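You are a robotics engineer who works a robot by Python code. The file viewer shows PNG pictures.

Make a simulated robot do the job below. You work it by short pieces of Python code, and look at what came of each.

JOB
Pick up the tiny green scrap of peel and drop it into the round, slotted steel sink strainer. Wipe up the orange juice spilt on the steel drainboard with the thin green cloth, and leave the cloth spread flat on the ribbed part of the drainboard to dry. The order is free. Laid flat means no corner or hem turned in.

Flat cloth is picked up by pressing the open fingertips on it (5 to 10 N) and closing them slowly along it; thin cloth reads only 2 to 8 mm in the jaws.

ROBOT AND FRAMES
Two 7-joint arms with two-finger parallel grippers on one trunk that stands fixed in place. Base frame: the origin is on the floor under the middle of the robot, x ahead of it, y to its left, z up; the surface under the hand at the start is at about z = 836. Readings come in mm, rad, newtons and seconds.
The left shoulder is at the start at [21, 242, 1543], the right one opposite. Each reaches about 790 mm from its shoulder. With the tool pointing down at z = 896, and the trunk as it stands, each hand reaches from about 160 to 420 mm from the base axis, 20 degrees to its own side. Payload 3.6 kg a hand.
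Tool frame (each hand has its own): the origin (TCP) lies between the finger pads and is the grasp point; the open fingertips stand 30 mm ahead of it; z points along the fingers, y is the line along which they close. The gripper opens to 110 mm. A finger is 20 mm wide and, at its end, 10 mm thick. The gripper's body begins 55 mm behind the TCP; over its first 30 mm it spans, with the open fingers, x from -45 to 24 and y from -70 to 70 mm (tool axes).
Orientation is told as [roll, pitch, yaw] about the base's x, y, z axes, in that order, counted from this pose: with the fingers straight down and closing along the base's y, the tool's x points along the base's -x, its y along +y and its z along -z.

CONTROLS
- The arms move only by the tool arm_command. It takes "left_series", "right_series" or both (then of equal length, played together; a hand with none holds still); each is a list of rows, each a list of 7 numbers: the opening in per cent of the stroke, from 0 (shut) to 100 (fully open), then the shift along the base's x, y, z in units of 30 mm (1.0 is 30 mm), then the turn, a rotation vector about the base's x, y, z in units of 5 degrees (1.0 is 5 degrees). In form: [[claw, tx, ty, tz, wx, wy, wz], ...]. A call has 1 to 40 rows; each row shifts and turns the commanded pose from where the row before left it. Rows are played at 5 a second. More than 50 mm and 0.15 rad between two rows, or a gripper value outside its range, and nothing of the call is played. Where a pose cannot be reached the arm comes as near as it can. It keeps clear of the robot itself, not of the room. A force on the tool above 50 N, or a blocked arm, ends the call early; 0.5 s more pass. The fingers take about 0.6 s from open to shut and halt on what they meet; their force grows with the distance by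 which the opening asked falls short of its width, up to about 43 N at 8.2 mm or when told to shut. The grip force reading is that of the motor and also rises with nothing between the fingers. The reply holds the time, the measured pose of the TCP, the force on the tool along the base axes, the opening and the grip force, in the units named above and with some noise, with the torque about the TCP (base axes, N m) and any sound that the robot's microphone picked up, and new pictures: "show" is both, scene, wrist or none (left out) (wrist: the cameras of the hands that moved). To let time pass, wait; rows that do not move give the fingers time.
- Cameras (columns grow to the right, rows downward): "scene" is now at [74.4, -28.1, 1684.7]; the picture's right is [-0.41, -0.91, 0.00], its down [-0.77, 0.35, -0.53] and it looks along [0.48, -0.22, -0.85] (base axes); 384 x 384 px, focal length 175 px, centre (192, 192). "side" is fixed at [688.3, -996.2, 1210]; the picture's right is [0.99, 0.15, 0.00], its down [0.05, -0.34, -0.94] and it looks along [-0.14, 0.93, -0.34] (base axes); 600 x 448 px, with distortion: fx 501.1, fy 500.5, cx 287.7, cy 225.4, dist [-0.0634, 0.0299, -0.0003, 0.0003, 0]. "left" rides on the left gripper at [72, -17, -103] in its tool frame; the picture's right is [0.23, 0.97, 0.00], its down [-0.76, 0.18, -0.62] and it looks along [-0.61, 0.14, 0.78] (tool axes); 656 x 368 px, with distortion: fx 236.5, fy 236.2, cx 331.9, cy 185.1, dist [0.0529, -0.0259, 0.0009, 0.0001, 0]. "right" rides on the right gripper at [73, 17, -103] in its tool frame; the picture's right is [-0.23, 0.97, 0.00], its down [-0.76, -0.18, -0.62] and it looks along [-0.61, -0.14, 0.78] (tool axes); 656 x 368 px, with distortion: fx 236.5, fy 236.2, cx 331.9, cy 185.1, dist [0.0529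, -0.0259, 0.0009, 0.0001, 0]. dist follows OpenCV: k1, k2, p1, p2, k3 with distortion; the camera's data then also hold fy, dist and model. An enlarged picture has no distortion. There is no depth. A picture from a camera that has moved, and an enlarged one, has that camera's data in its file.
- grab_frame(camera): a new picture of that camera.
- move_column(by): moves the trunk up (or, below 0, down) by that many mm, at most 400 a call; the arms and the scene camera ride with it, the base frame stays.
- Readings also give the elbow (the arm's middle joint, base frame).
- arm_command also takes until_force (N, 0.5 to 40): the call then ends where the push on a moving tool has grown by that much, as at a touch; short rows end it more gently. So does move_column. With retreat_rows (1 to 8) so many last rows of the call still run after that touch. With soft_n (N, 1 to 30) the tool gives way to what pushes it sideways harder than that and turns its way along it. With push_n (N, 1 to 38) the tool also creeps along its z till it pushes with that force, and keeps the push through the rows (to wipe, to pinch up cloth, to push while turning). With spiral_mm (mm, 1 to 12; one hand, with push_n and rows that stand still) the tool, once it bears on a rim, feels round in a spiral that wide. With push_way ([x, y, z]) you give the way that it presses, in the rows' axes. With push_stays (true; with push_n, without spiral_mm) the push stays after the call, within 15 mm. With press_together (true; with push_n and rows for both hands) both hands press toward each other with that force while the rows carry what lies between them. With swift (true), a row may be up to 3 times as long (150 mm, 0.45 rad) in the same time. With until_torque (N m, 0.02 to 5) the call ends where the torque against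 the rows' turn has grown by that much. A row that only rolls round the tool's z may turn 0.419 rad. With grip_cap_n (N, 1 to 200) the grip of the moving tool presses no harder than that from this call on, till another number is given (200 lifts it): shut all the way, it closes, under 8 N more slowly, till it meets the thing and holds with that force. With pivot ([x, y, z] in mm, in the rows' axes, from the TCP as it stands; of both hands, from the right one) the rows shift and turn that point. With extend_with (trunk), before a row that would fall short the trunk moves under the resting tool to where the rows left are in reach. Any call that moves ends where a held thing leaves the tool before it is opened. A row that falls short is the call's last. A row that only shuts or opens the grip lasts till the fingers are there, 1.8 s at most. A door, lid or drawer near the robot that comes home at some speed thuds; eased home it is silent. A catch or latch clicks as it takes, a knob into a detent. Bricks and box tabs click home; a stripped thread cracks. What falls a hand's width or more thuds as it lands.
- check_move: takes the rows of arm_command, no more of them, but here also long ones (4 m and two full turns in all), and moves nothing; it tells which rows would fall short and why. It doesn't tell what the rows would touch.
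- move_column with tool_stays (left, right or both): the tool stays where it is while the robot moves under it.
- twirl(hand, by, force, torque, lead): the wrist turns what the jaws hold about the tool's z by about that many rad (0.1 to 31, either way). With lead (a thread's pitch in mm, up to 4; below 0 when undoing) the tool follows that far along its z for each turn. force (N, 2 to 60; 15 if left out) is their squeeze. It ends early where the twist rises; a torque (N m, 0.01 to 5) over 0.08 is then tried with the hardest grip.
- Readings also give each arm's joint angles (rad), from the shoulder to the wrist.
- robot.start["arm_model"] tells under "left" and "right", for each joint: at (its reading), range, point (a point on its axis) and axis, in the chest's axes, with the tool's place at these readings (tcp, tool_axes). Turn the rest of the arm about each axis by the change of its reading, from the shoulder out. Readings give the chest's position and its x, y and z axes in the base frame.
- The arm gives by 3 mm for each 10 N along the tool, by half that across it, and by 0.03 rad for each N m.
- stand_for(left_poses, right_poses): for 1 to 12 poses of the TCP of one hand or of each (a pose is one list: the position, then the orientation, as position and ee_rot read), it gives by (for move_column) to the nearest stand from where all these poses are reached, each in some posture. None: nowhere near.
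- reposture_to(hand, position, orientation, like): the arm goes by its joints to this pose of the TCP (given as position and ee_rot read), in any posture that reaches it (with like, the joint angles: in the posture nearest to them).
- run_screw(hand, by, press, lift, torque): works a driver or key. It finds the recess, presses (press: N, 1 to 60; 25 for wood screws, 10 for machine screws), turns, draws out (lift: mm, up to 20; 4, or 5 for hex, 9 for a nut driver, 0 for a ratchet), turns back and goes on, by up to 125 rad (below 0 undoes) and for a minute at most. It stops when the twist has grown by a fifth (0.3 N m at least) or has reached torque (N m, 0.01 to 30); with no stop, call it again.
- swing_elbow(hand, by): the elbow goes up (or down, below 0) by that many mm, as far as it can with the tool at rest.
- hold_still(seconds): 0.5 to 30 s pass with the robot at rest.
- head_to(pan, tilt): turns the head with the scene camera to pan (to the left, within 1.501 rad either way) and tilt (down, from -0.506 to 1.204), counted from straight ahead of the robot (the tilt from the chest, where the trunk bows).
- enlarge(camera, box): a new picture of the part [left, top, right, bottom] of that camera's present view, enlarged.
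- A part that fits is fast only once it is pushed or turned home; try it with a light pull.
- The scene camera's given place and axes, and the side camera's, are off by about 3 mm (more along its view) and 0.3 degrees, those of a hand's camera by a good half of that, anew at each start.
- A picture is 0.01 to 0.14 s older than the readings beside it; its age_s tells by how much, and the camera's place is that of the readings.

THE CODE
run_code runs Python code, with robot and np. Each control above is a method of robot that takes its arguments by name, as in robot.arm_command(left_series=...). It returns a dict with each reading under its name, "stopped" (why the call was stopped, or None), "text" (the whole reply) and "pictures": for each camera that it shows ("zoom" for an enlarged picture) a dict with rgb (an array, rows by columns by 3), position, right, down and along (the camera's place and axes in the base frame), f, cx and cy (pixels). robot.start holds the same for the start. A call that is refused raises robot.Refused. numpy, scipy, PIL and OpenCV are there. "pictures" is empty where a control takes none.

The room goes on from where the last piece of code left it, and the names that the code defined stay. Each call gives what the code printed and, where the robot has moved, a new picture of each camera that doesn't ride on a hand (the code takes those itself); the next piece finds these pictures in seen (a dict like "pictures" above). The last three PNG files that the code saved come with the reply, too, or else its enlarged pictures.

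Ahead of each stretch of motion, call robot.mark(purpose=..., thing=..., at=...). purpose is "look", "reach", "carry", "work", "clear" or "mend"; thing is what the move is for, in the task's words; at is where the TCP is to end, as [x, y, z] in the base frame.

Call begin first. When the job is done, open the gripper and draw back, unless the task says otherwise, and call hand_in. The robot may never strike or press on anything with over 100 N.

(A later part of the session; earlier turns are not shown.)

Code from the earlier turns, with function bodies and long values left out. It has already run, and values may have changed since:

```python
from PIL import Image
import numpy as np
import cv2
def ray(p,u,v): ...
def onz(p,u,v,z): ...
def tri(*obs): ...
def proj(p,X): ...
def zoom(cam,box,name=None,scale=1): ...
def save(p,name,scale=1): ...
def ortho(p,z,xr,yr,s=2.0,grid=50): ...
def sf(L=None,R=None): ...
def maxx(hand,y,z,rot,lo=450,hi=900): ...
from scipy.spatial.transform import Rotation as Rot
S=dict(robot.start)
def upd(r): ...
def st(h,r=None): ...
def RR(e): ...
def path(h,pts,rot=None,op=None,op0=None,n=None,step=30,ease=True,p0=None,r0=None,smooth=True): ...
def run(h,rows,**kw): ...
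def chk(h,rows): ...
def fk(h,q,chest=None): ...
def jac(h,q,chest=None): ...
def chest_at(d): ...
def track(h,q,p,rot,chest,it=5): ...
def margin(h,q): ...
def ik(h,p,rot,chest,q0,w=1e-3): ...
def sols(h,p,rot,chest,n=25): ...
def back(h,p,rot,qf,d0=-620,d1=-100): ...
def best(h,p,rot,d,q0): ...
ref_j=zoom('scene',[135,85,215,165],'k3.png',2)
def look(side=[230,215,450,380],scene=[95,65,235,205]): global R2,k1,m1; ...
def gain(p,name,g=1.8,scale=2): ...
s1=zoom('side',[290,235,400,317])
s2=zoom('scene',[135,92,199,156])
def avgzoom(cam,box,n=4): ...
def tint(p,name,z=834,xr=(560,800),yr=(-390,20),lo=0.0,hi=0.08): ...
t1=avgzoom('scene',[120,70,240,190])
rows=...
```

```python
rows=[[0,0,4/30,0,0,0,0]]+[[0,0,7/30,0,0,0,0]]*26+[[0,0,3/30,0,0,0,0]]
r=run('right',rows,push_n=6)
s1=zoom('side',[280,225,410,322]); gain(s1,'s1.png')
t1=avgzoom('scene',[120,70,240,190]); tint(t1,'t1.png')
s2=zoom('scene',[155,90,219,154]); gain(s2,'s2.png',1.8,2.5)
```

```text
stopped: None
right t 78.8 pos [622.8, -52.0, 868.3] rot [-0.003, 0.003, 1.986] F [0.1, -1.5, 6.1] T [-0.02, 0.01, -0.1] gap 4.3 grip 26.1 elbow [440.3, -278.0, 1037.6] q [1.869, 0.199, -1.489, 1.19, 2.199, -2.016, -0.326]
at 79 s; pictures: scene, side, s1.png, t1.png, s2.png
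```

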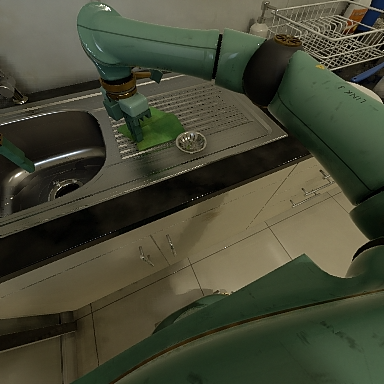

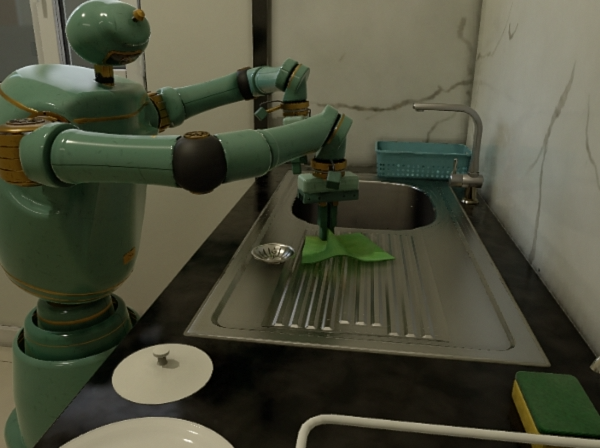

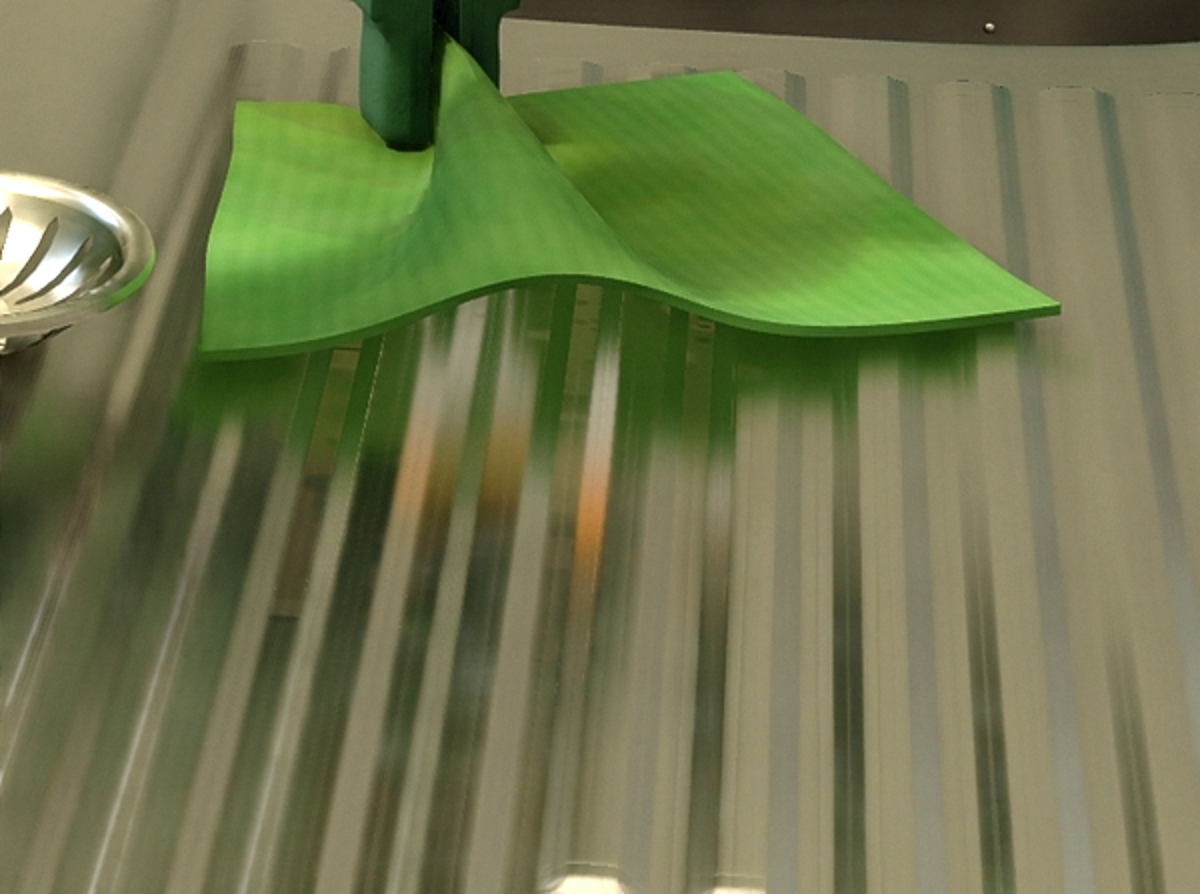

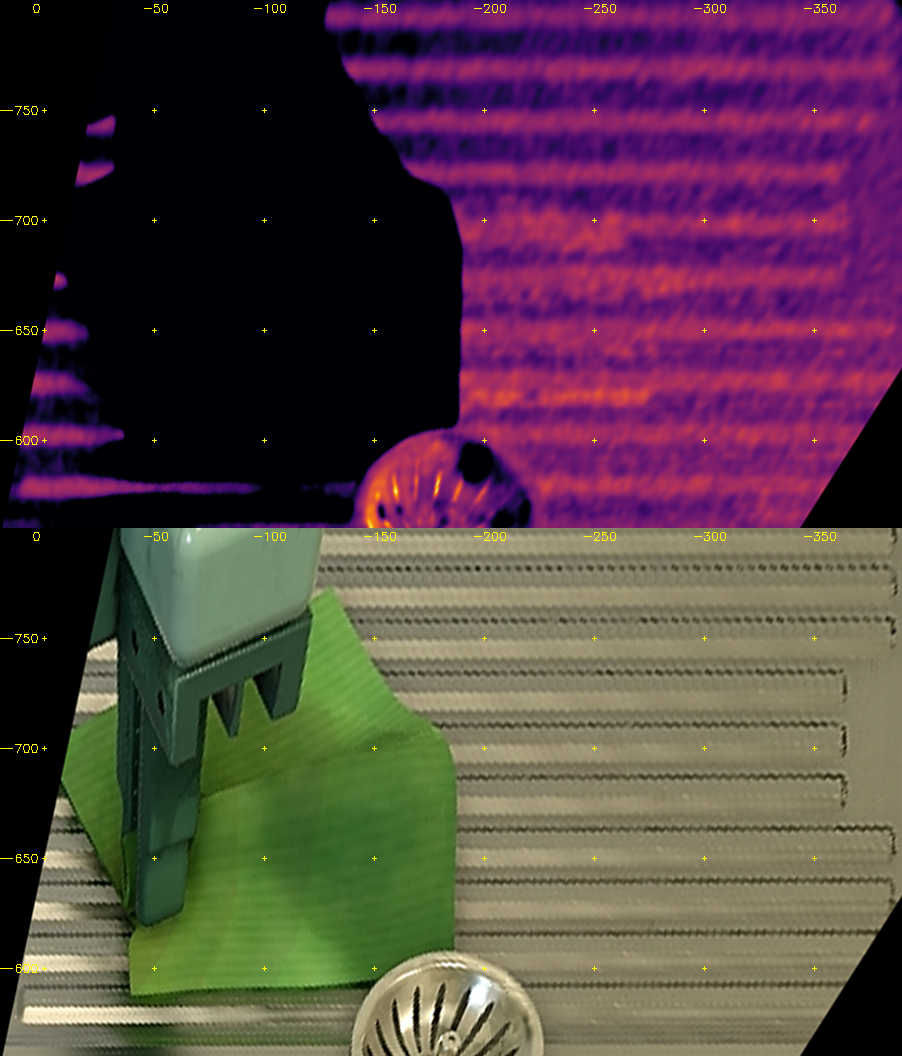

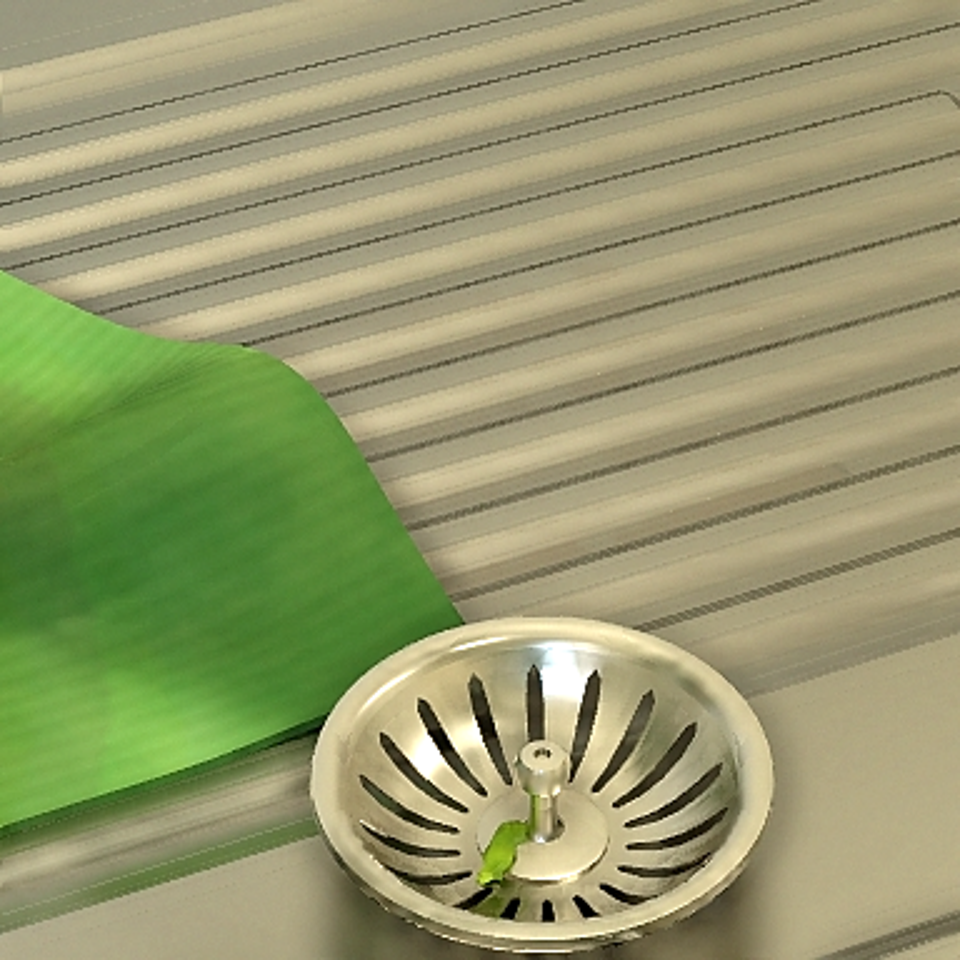

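```python
robot.mark(purpose='work',thing='orange juice',at=[618,-275,868])
z=S['right_position'][2]
rows=path('right',[[609,-95,z]],rot=[0,0,np.pi-0.03],op=0,n=13)
if 'every row' in chk('right',rows+[[0,0,-7/30,0,0,0,0]]*26):
    r=run('right',rows,push_n=4); look()
```

```text
check: every row is in reach
stopped: None
right t 81.9 pos [607.7, -93.4, 869.0] rot [-0.002, -0.002, 3.112] F [-0.3, -0.2, 3.2] T [0.05, -0.04, -0.08] gap 4.3 grip 26.4 elbow [428.2, -316.1, 1005.5] q [1.737, 0.328, -1.281, 1.365, 2.18, -2.224, -1.323]
at 82 s; pictures: scene, side, R2.png, m1.png, k1.png
```

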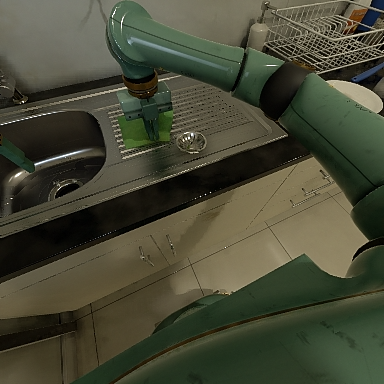

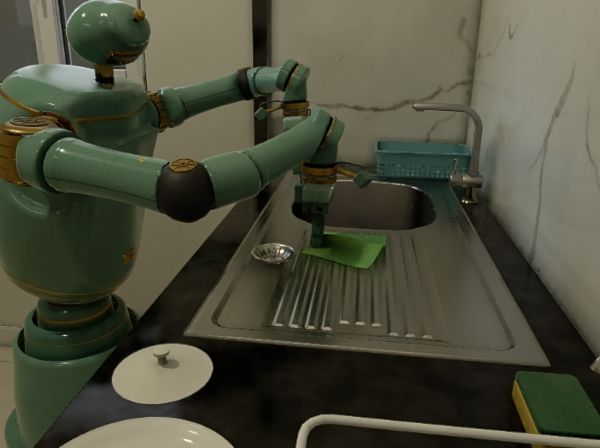

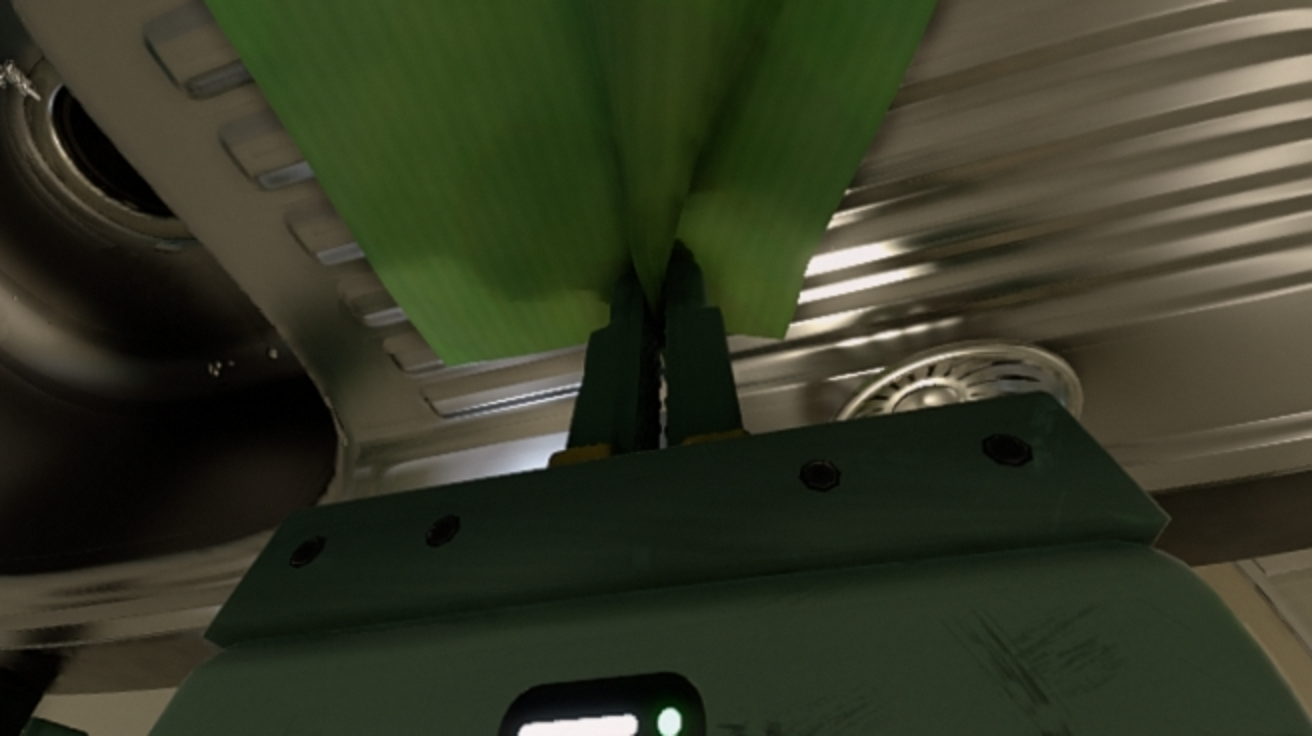

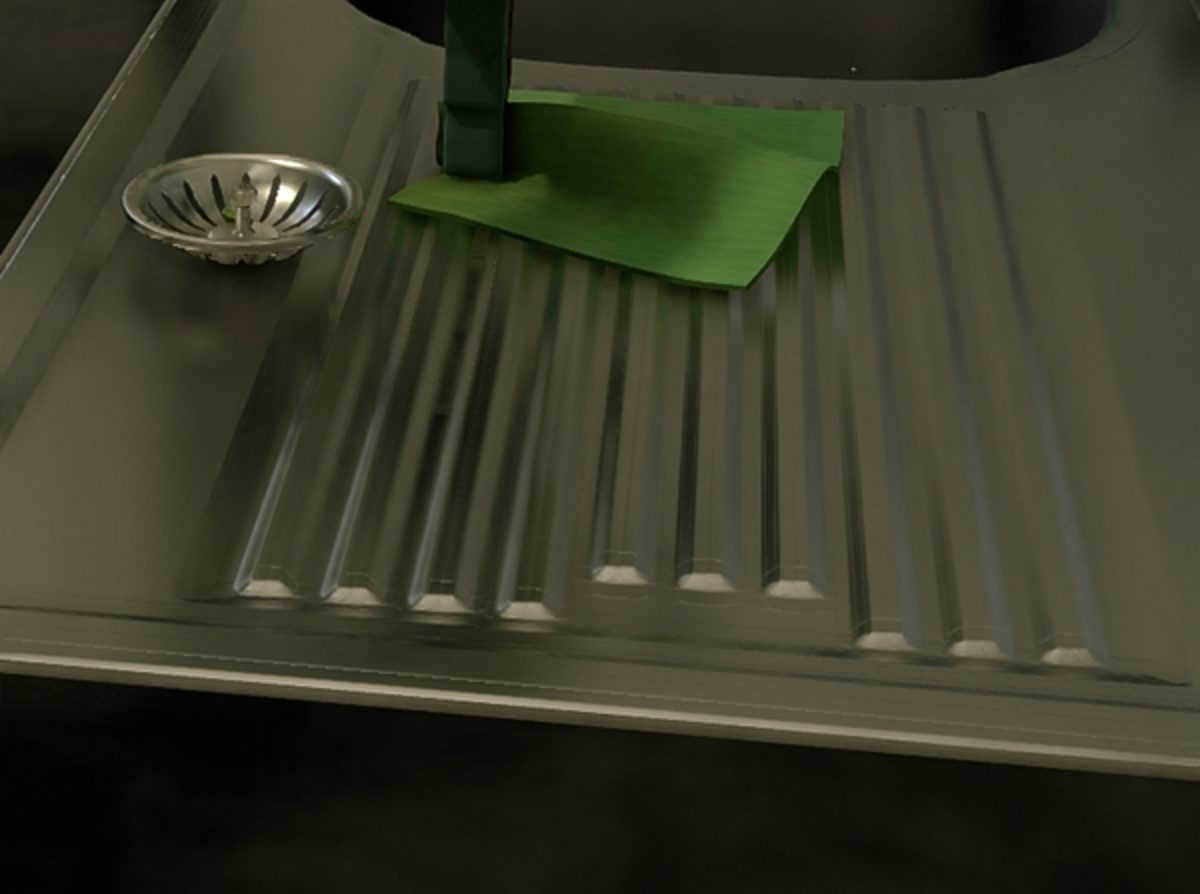

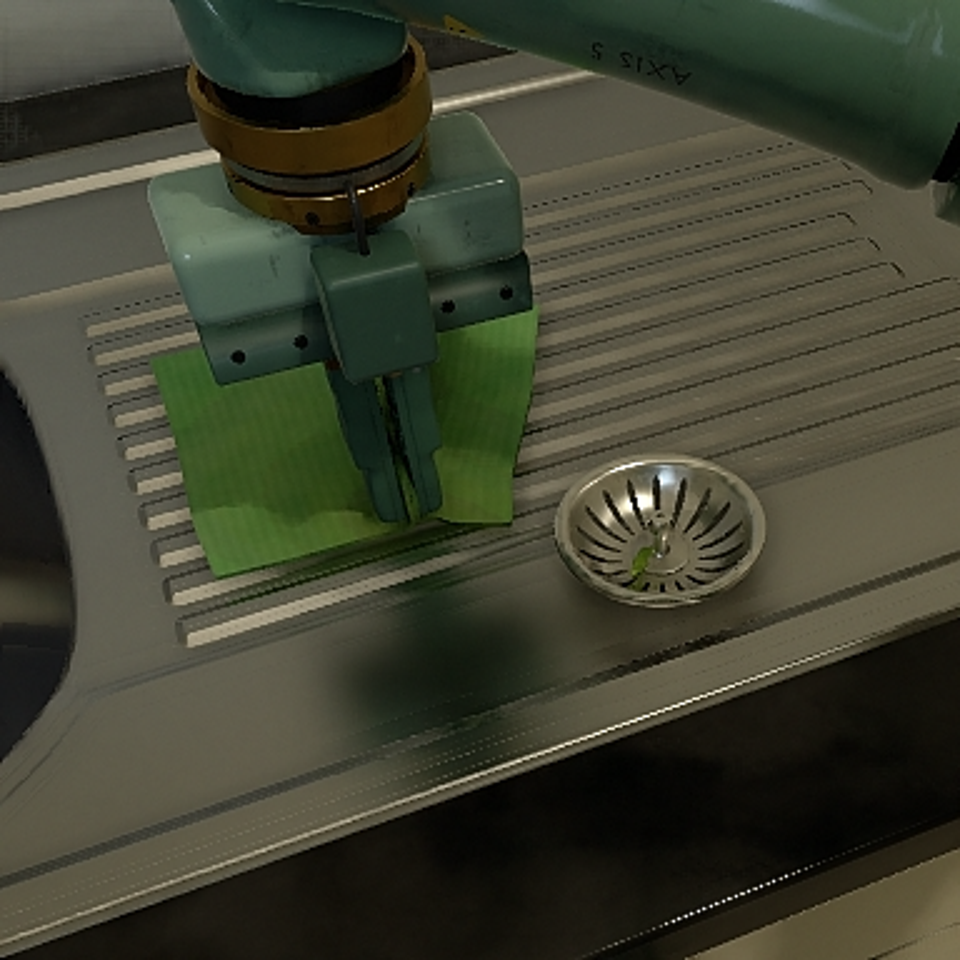

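```python
rows=[[0,0,-4/30,0,0,0,0]]+[[0,0.2/30,-7/30,0,0,0,0]]*17+[[0,1.6/30,-7/30,0,0,0,0]]*7+[[0,1/30,-3/30,0,0,0,0]]
r=run('right',rows,push_n=4)
s1=zoom('side',[270,220,430,340]); gain(s1,'s1.png')
t1=avgzoom('scene',[110,60,250,200]); tint(t1,'t1.png')
s2=zoom('scene',[125,92,189,156]); gain(s2,'s2.png',1.8,2.5)
```

```text
stopped: None
right t 87.5 pos [623.0, -267.7, 868.4] rot [-0.004, 0.001, 3.114] F [-0.3, 1.0, 4.5] T [0.02, 0.02, -0.06] gap 4.3 grip 26.9 elbow [383.1, -417.7, 999.5] q [1.669, 0.688, -1.164, 1.405, 2.182, -2.267, -1.635]
at 87 s; pictures: scene, side, s1.png, t1.png, s2.png
```

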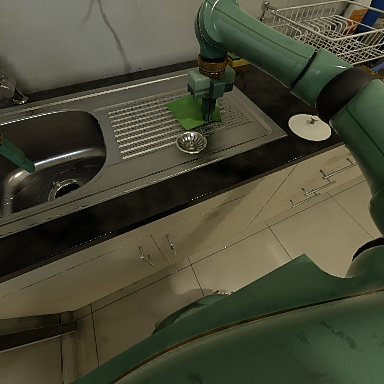

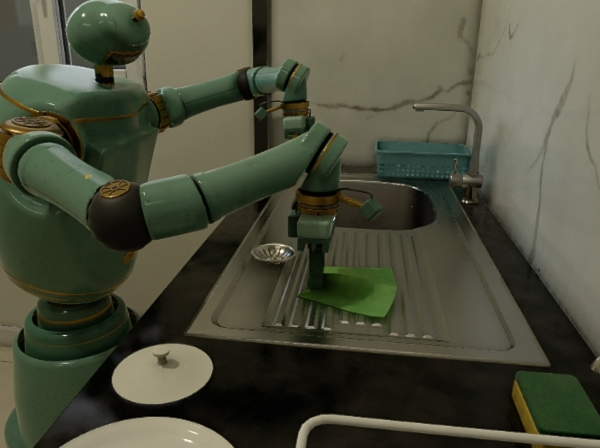

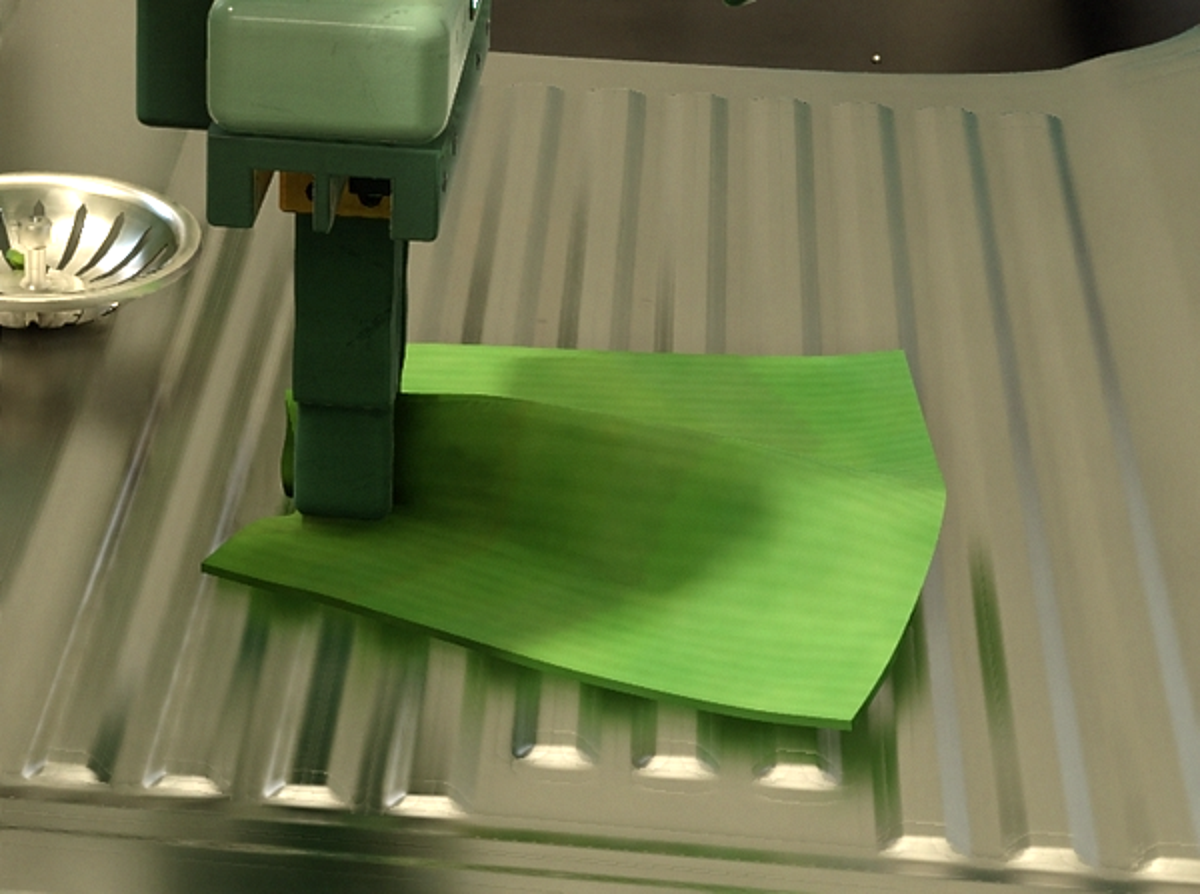

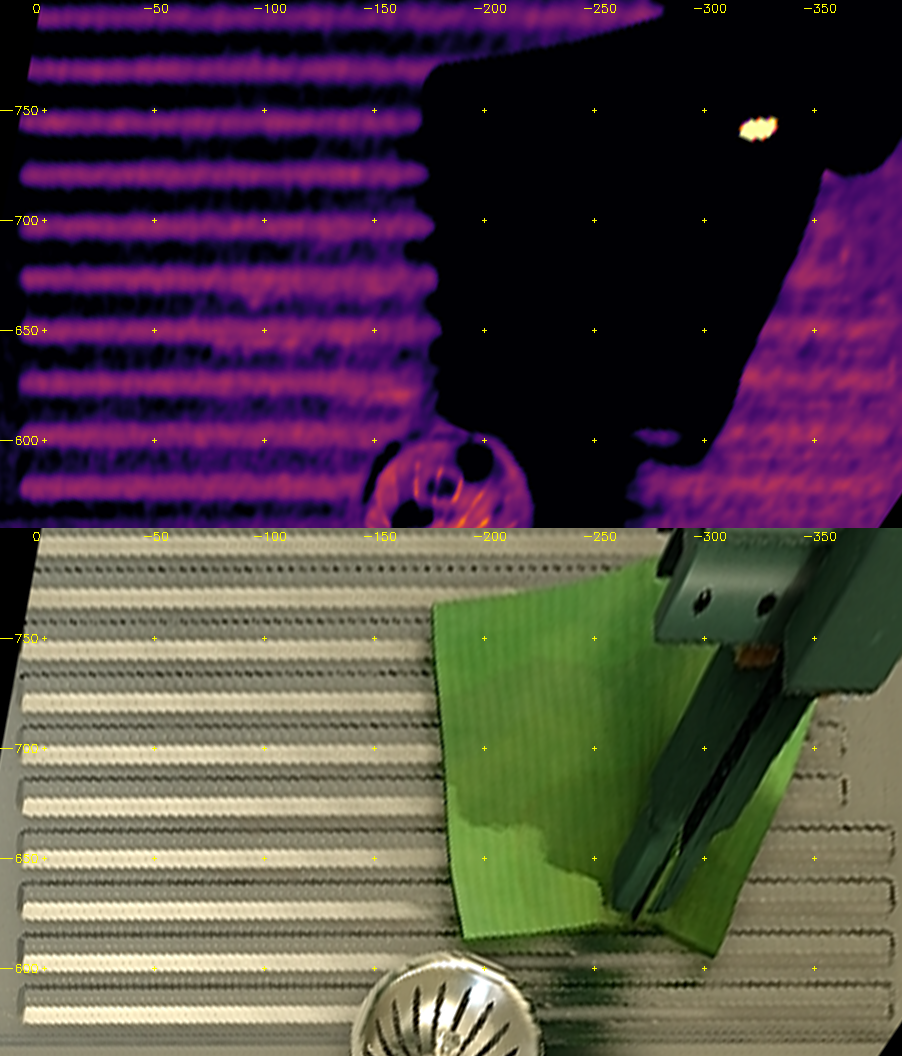

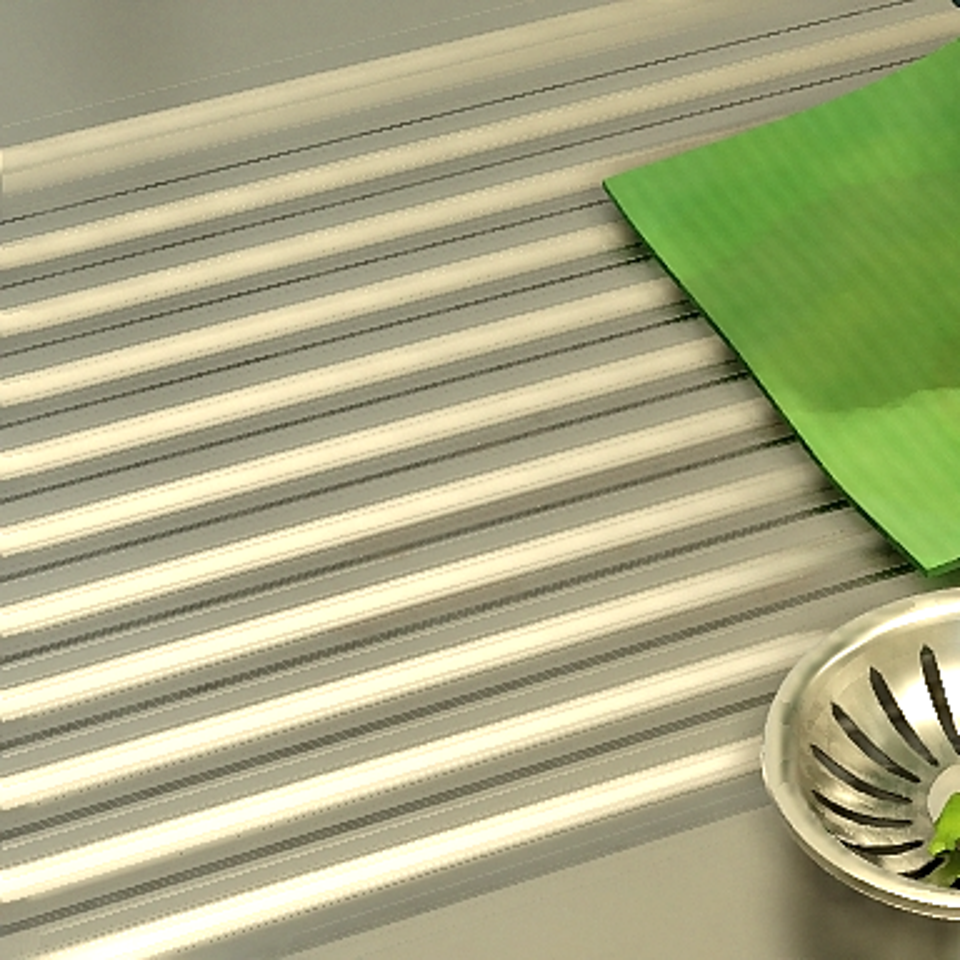

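```python
robot.mark(purpose='work',thing='thin green cloth',at=[627,-245,868])
ops=np.linspace(10,70,10)
rows=[[float(o/1.1),0.4/30,2.3/30,0,0,0,0] for o in ops]+[[70/1.1,0,0,0,0,0,0]]
r=run('right',rows,push_n=5); look(scene=[130,55,270,195])
```

```text
stopped: None
right t 89.8 pos [628.2, -246.9, 866.7] rot [0.005, 0.004, 3.112] F [-0.7, -1.6, 6.5] T [0.04, 0.0, 0.0] gap 69.6 grip 0.0 elbow [391.7, -406.4, 996.2] q [1.682, 0.634, -1.183, 1.384, 2.173, -2.265, -1.599]
at 90 s; pictures: scene, side, R2.png, m1.png, k1.png
```

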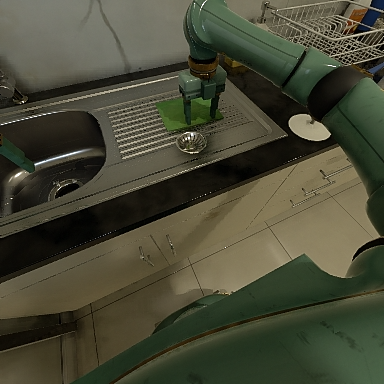

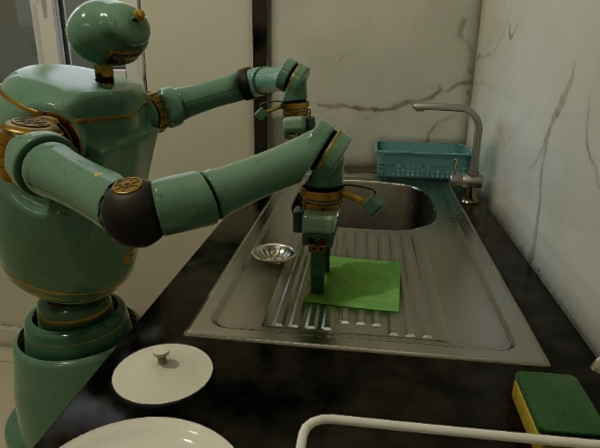

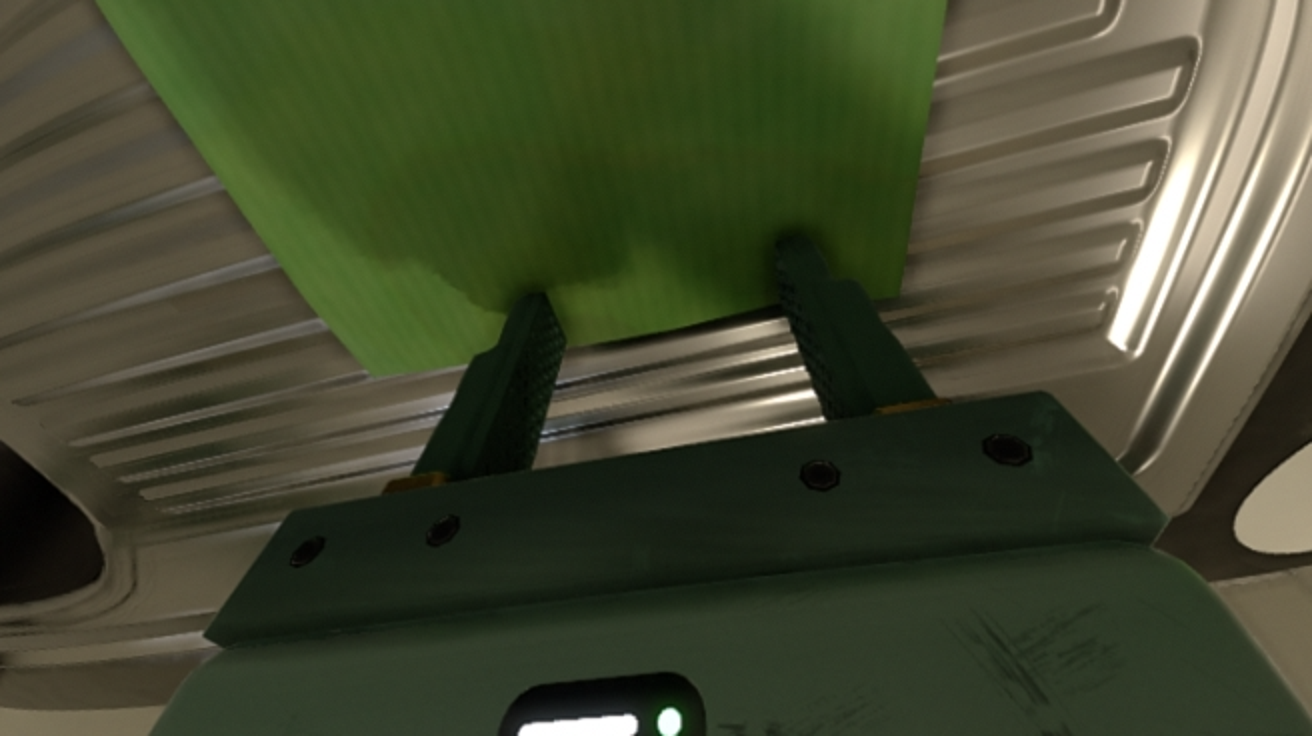

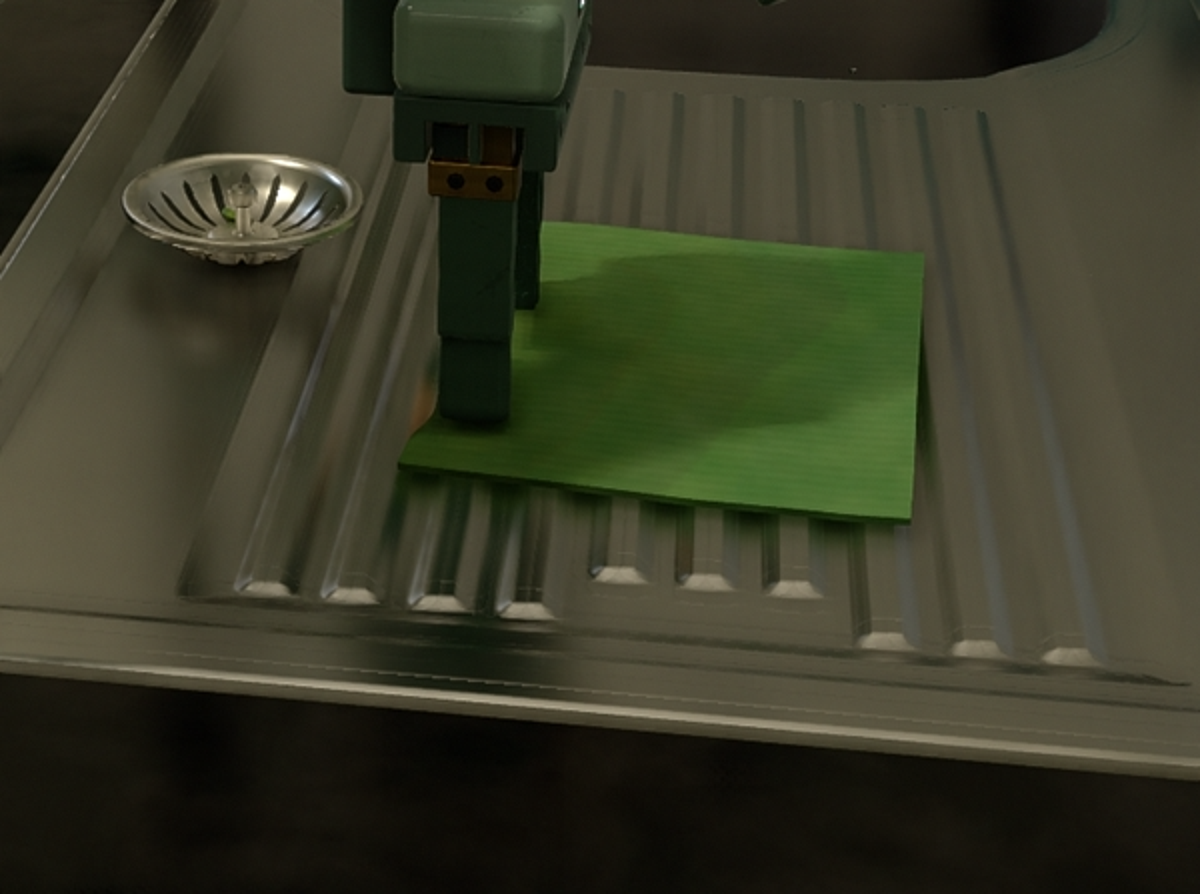

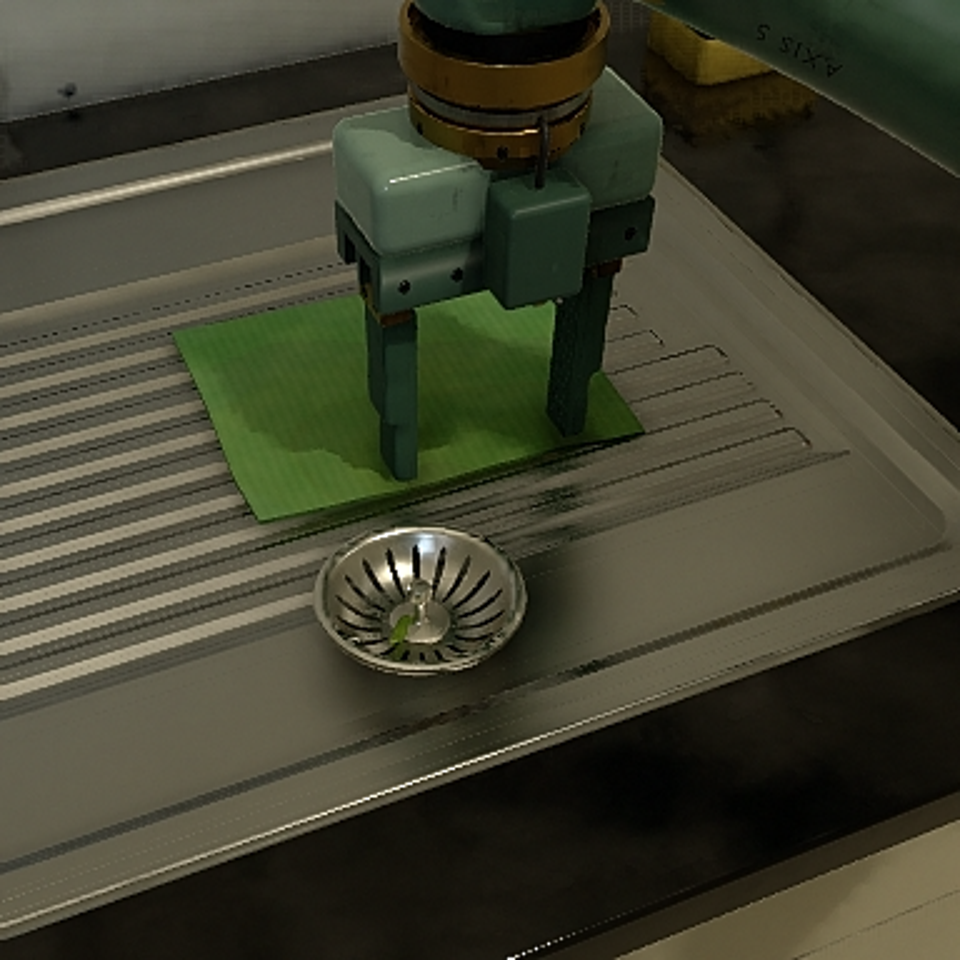

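```python
robot.mark(purpose='clear',thing='thin green cloth',at=[550,-430,975])
p0=np.array(S['right_position'])
Rt=Rot.from_rotvec([0,-0.3,0])*RR(S['right_ee_rot'])
o=70/1.1
rows=[[o,0,0,5/30,0,0,0],[o,0,0,12/30,0,0,0]]+path('right',[[p0[0]-5,p0[1]-10,960],[550,-430,975]],rot=Rt.as_euler('xyz'),op=110,op0=70,step=36,p0=p0+[0,0,15])
if 'every row' in chk('right',rows):
    r=run('right',rows)
    m1=zoom('side',[230,215,450,380]); gain(m1,'m1.png',1.5)
    t1=avgzoom('scene',[110,55,260,205]); tint(t1,'t1.png',z=838,xr=(490,820),yr=(-400,20))
    k1=zoom('scene',[145,80,235,170]); gain(k1,'k1.png',1.4,2.5)
```

```text
check: every row is in reach
stopped: None
right t 92.7 pos [549.1, -429.1, 976.3] rot [-0.006, 0.298, 3.115] F [0.2, 0.2, 0.8] T [-0.01, -0.02, -0.04] gap 110.1 grip 0.0 elbow [253.6, -525.9, 1031.1] q [1.681, 1.243, -0.939, 1.765, 2.218, -2.189, -1.887]
at 93 s; pictures: scene, side, m1.png, t1.png, k1.png
```

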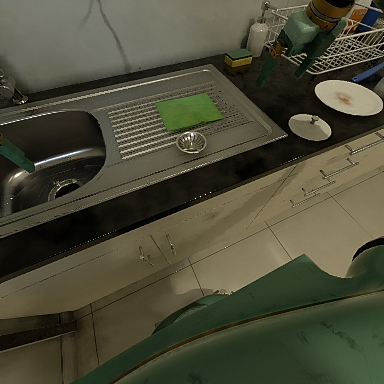

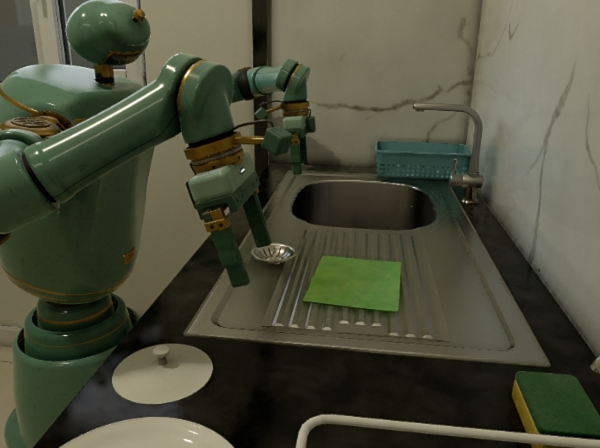

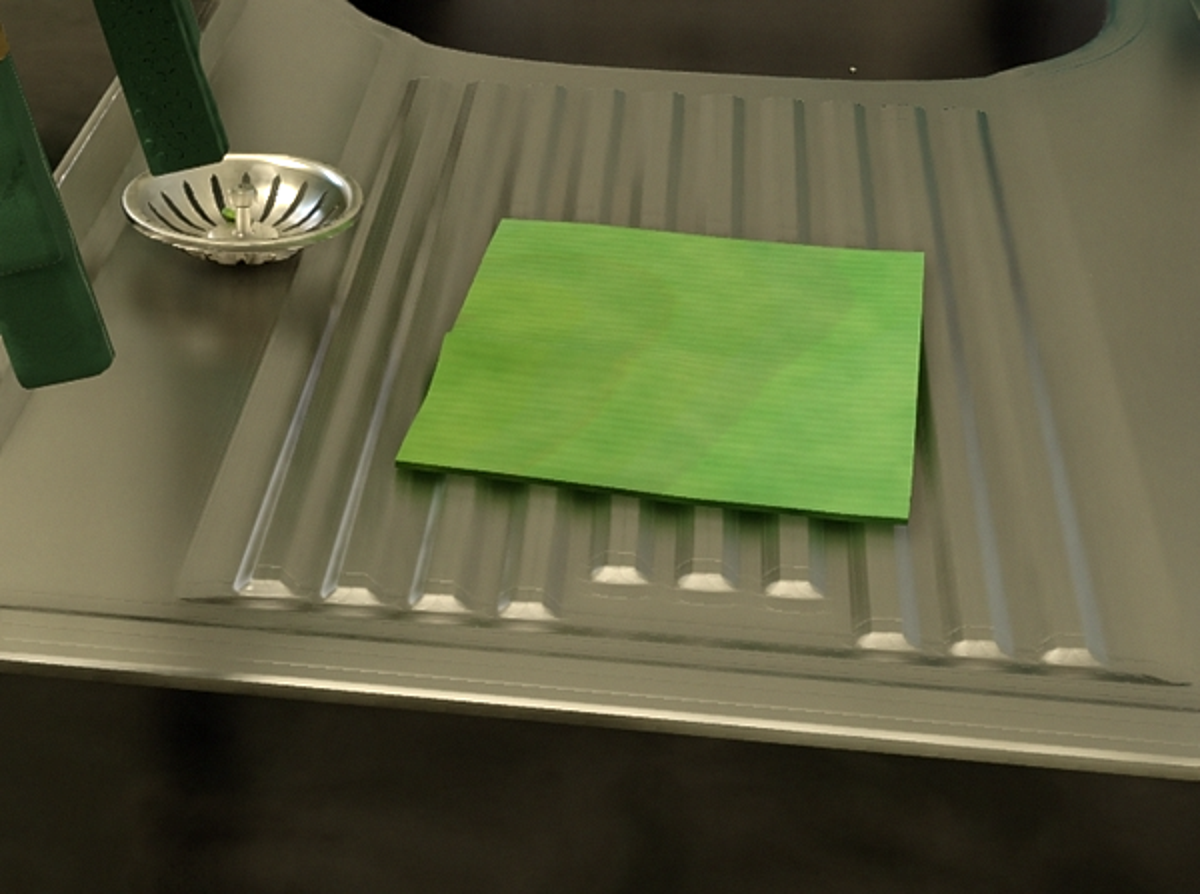

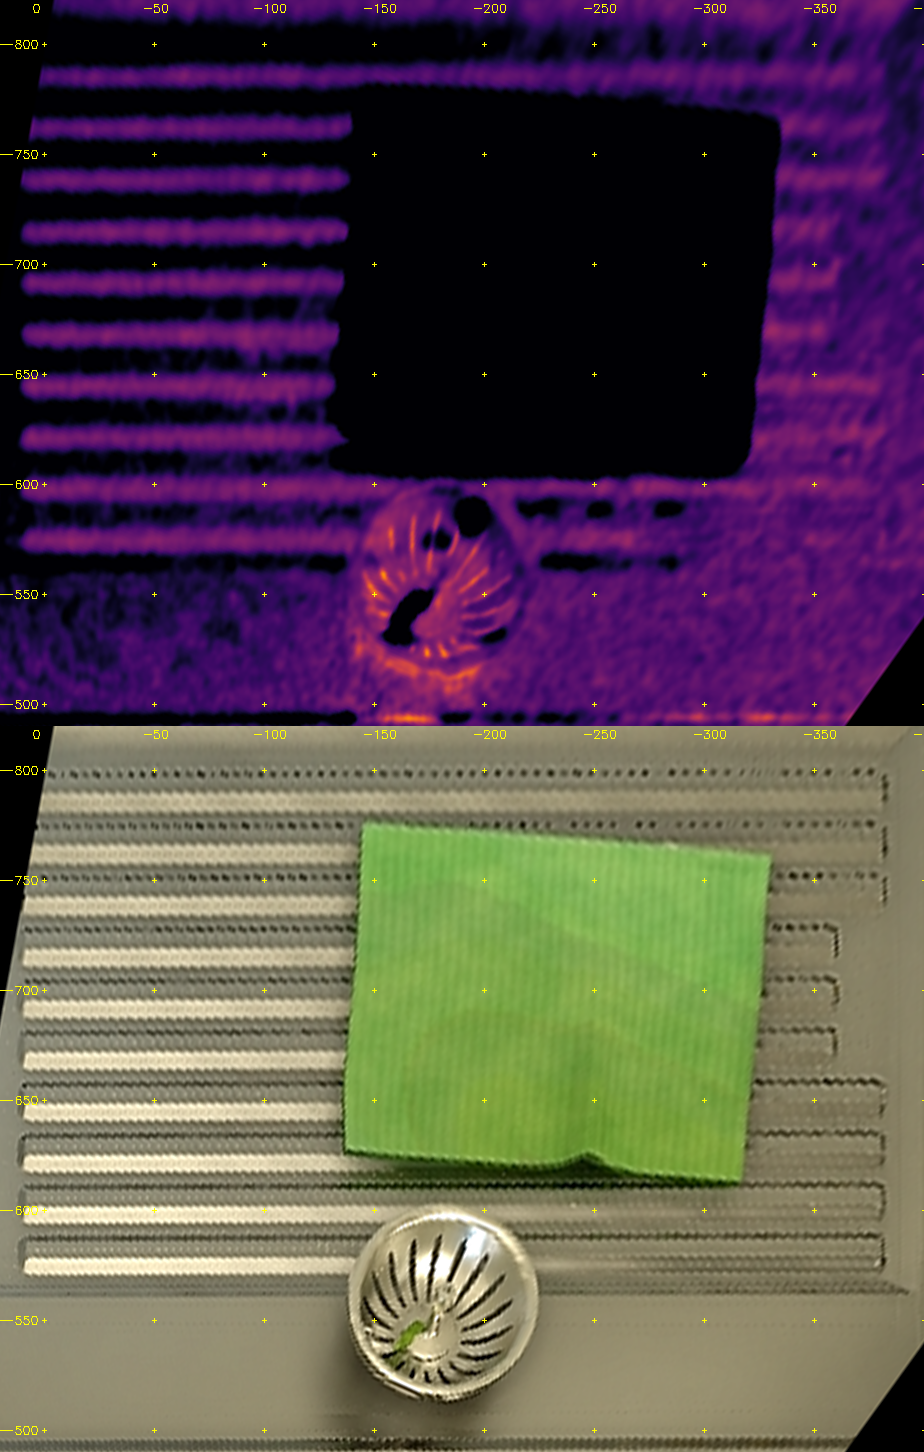

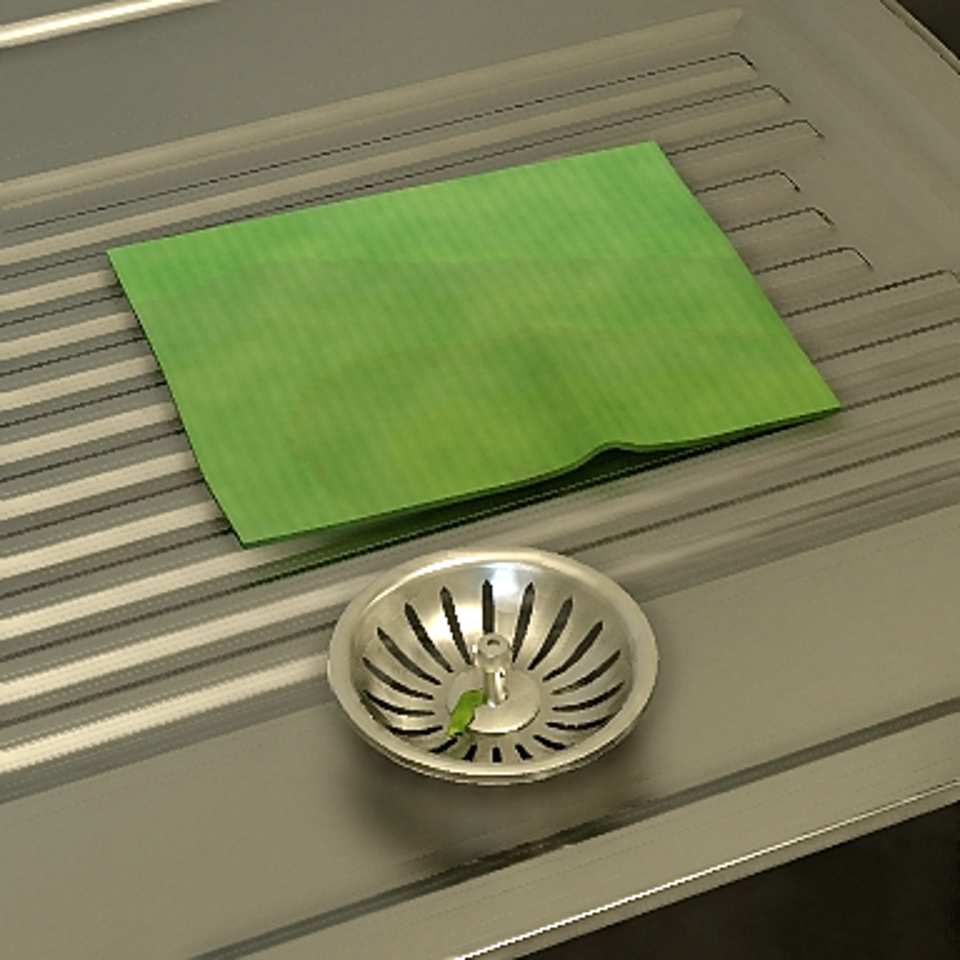

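```python
C=[tri((m1,a/2,b/2),(k1,c/2.5,d/2.5))[0] for a,b,c,d in [(501,219,244,543),(924,253,108,250),(908,517,656,142),(396,461,840,404)]]
print(C,[round(float(np.linalg.norm(C[i]-C[(i+1)%4])),1) for i in range(4)])
print('crease',tri((m1,446/2,333/2),(k1,612/2.5,442/2.5)))
print('knob',tri((m1,243/2,187/2),(k1,493/2.5,642/2.5)))
a=zoom('scene',[20,100,150,230],'a.png',2)
```

```text
[array([ 622.6, -136.6,  839.7]), array([ 766.6, -144.6,  840.7]), array([ 751.9, -327.2,  840.7]), array([ 608.7, -315.3,  839.6])] [144.2, 183.2, 143.7, 179.2]
crease (array([ 614.4, -243.4,  845.6]), [1.6, 1.6])
knob (array([ 537.9, -173.1,  861. ]), [1.9, 1.9])
at 93 s; pictures: a.png
```

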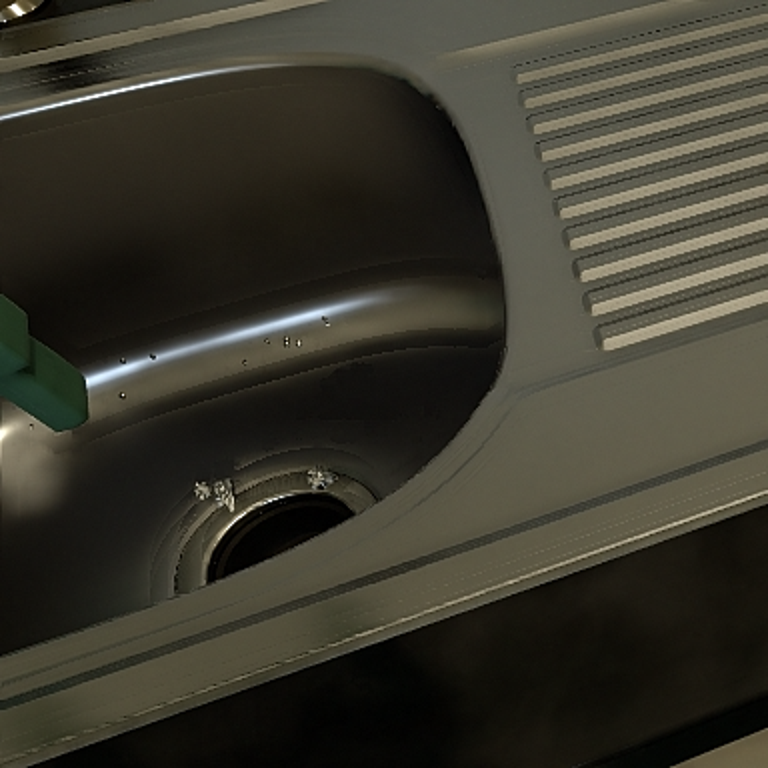

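Request:
hand_in()

```text
Handed in.
```

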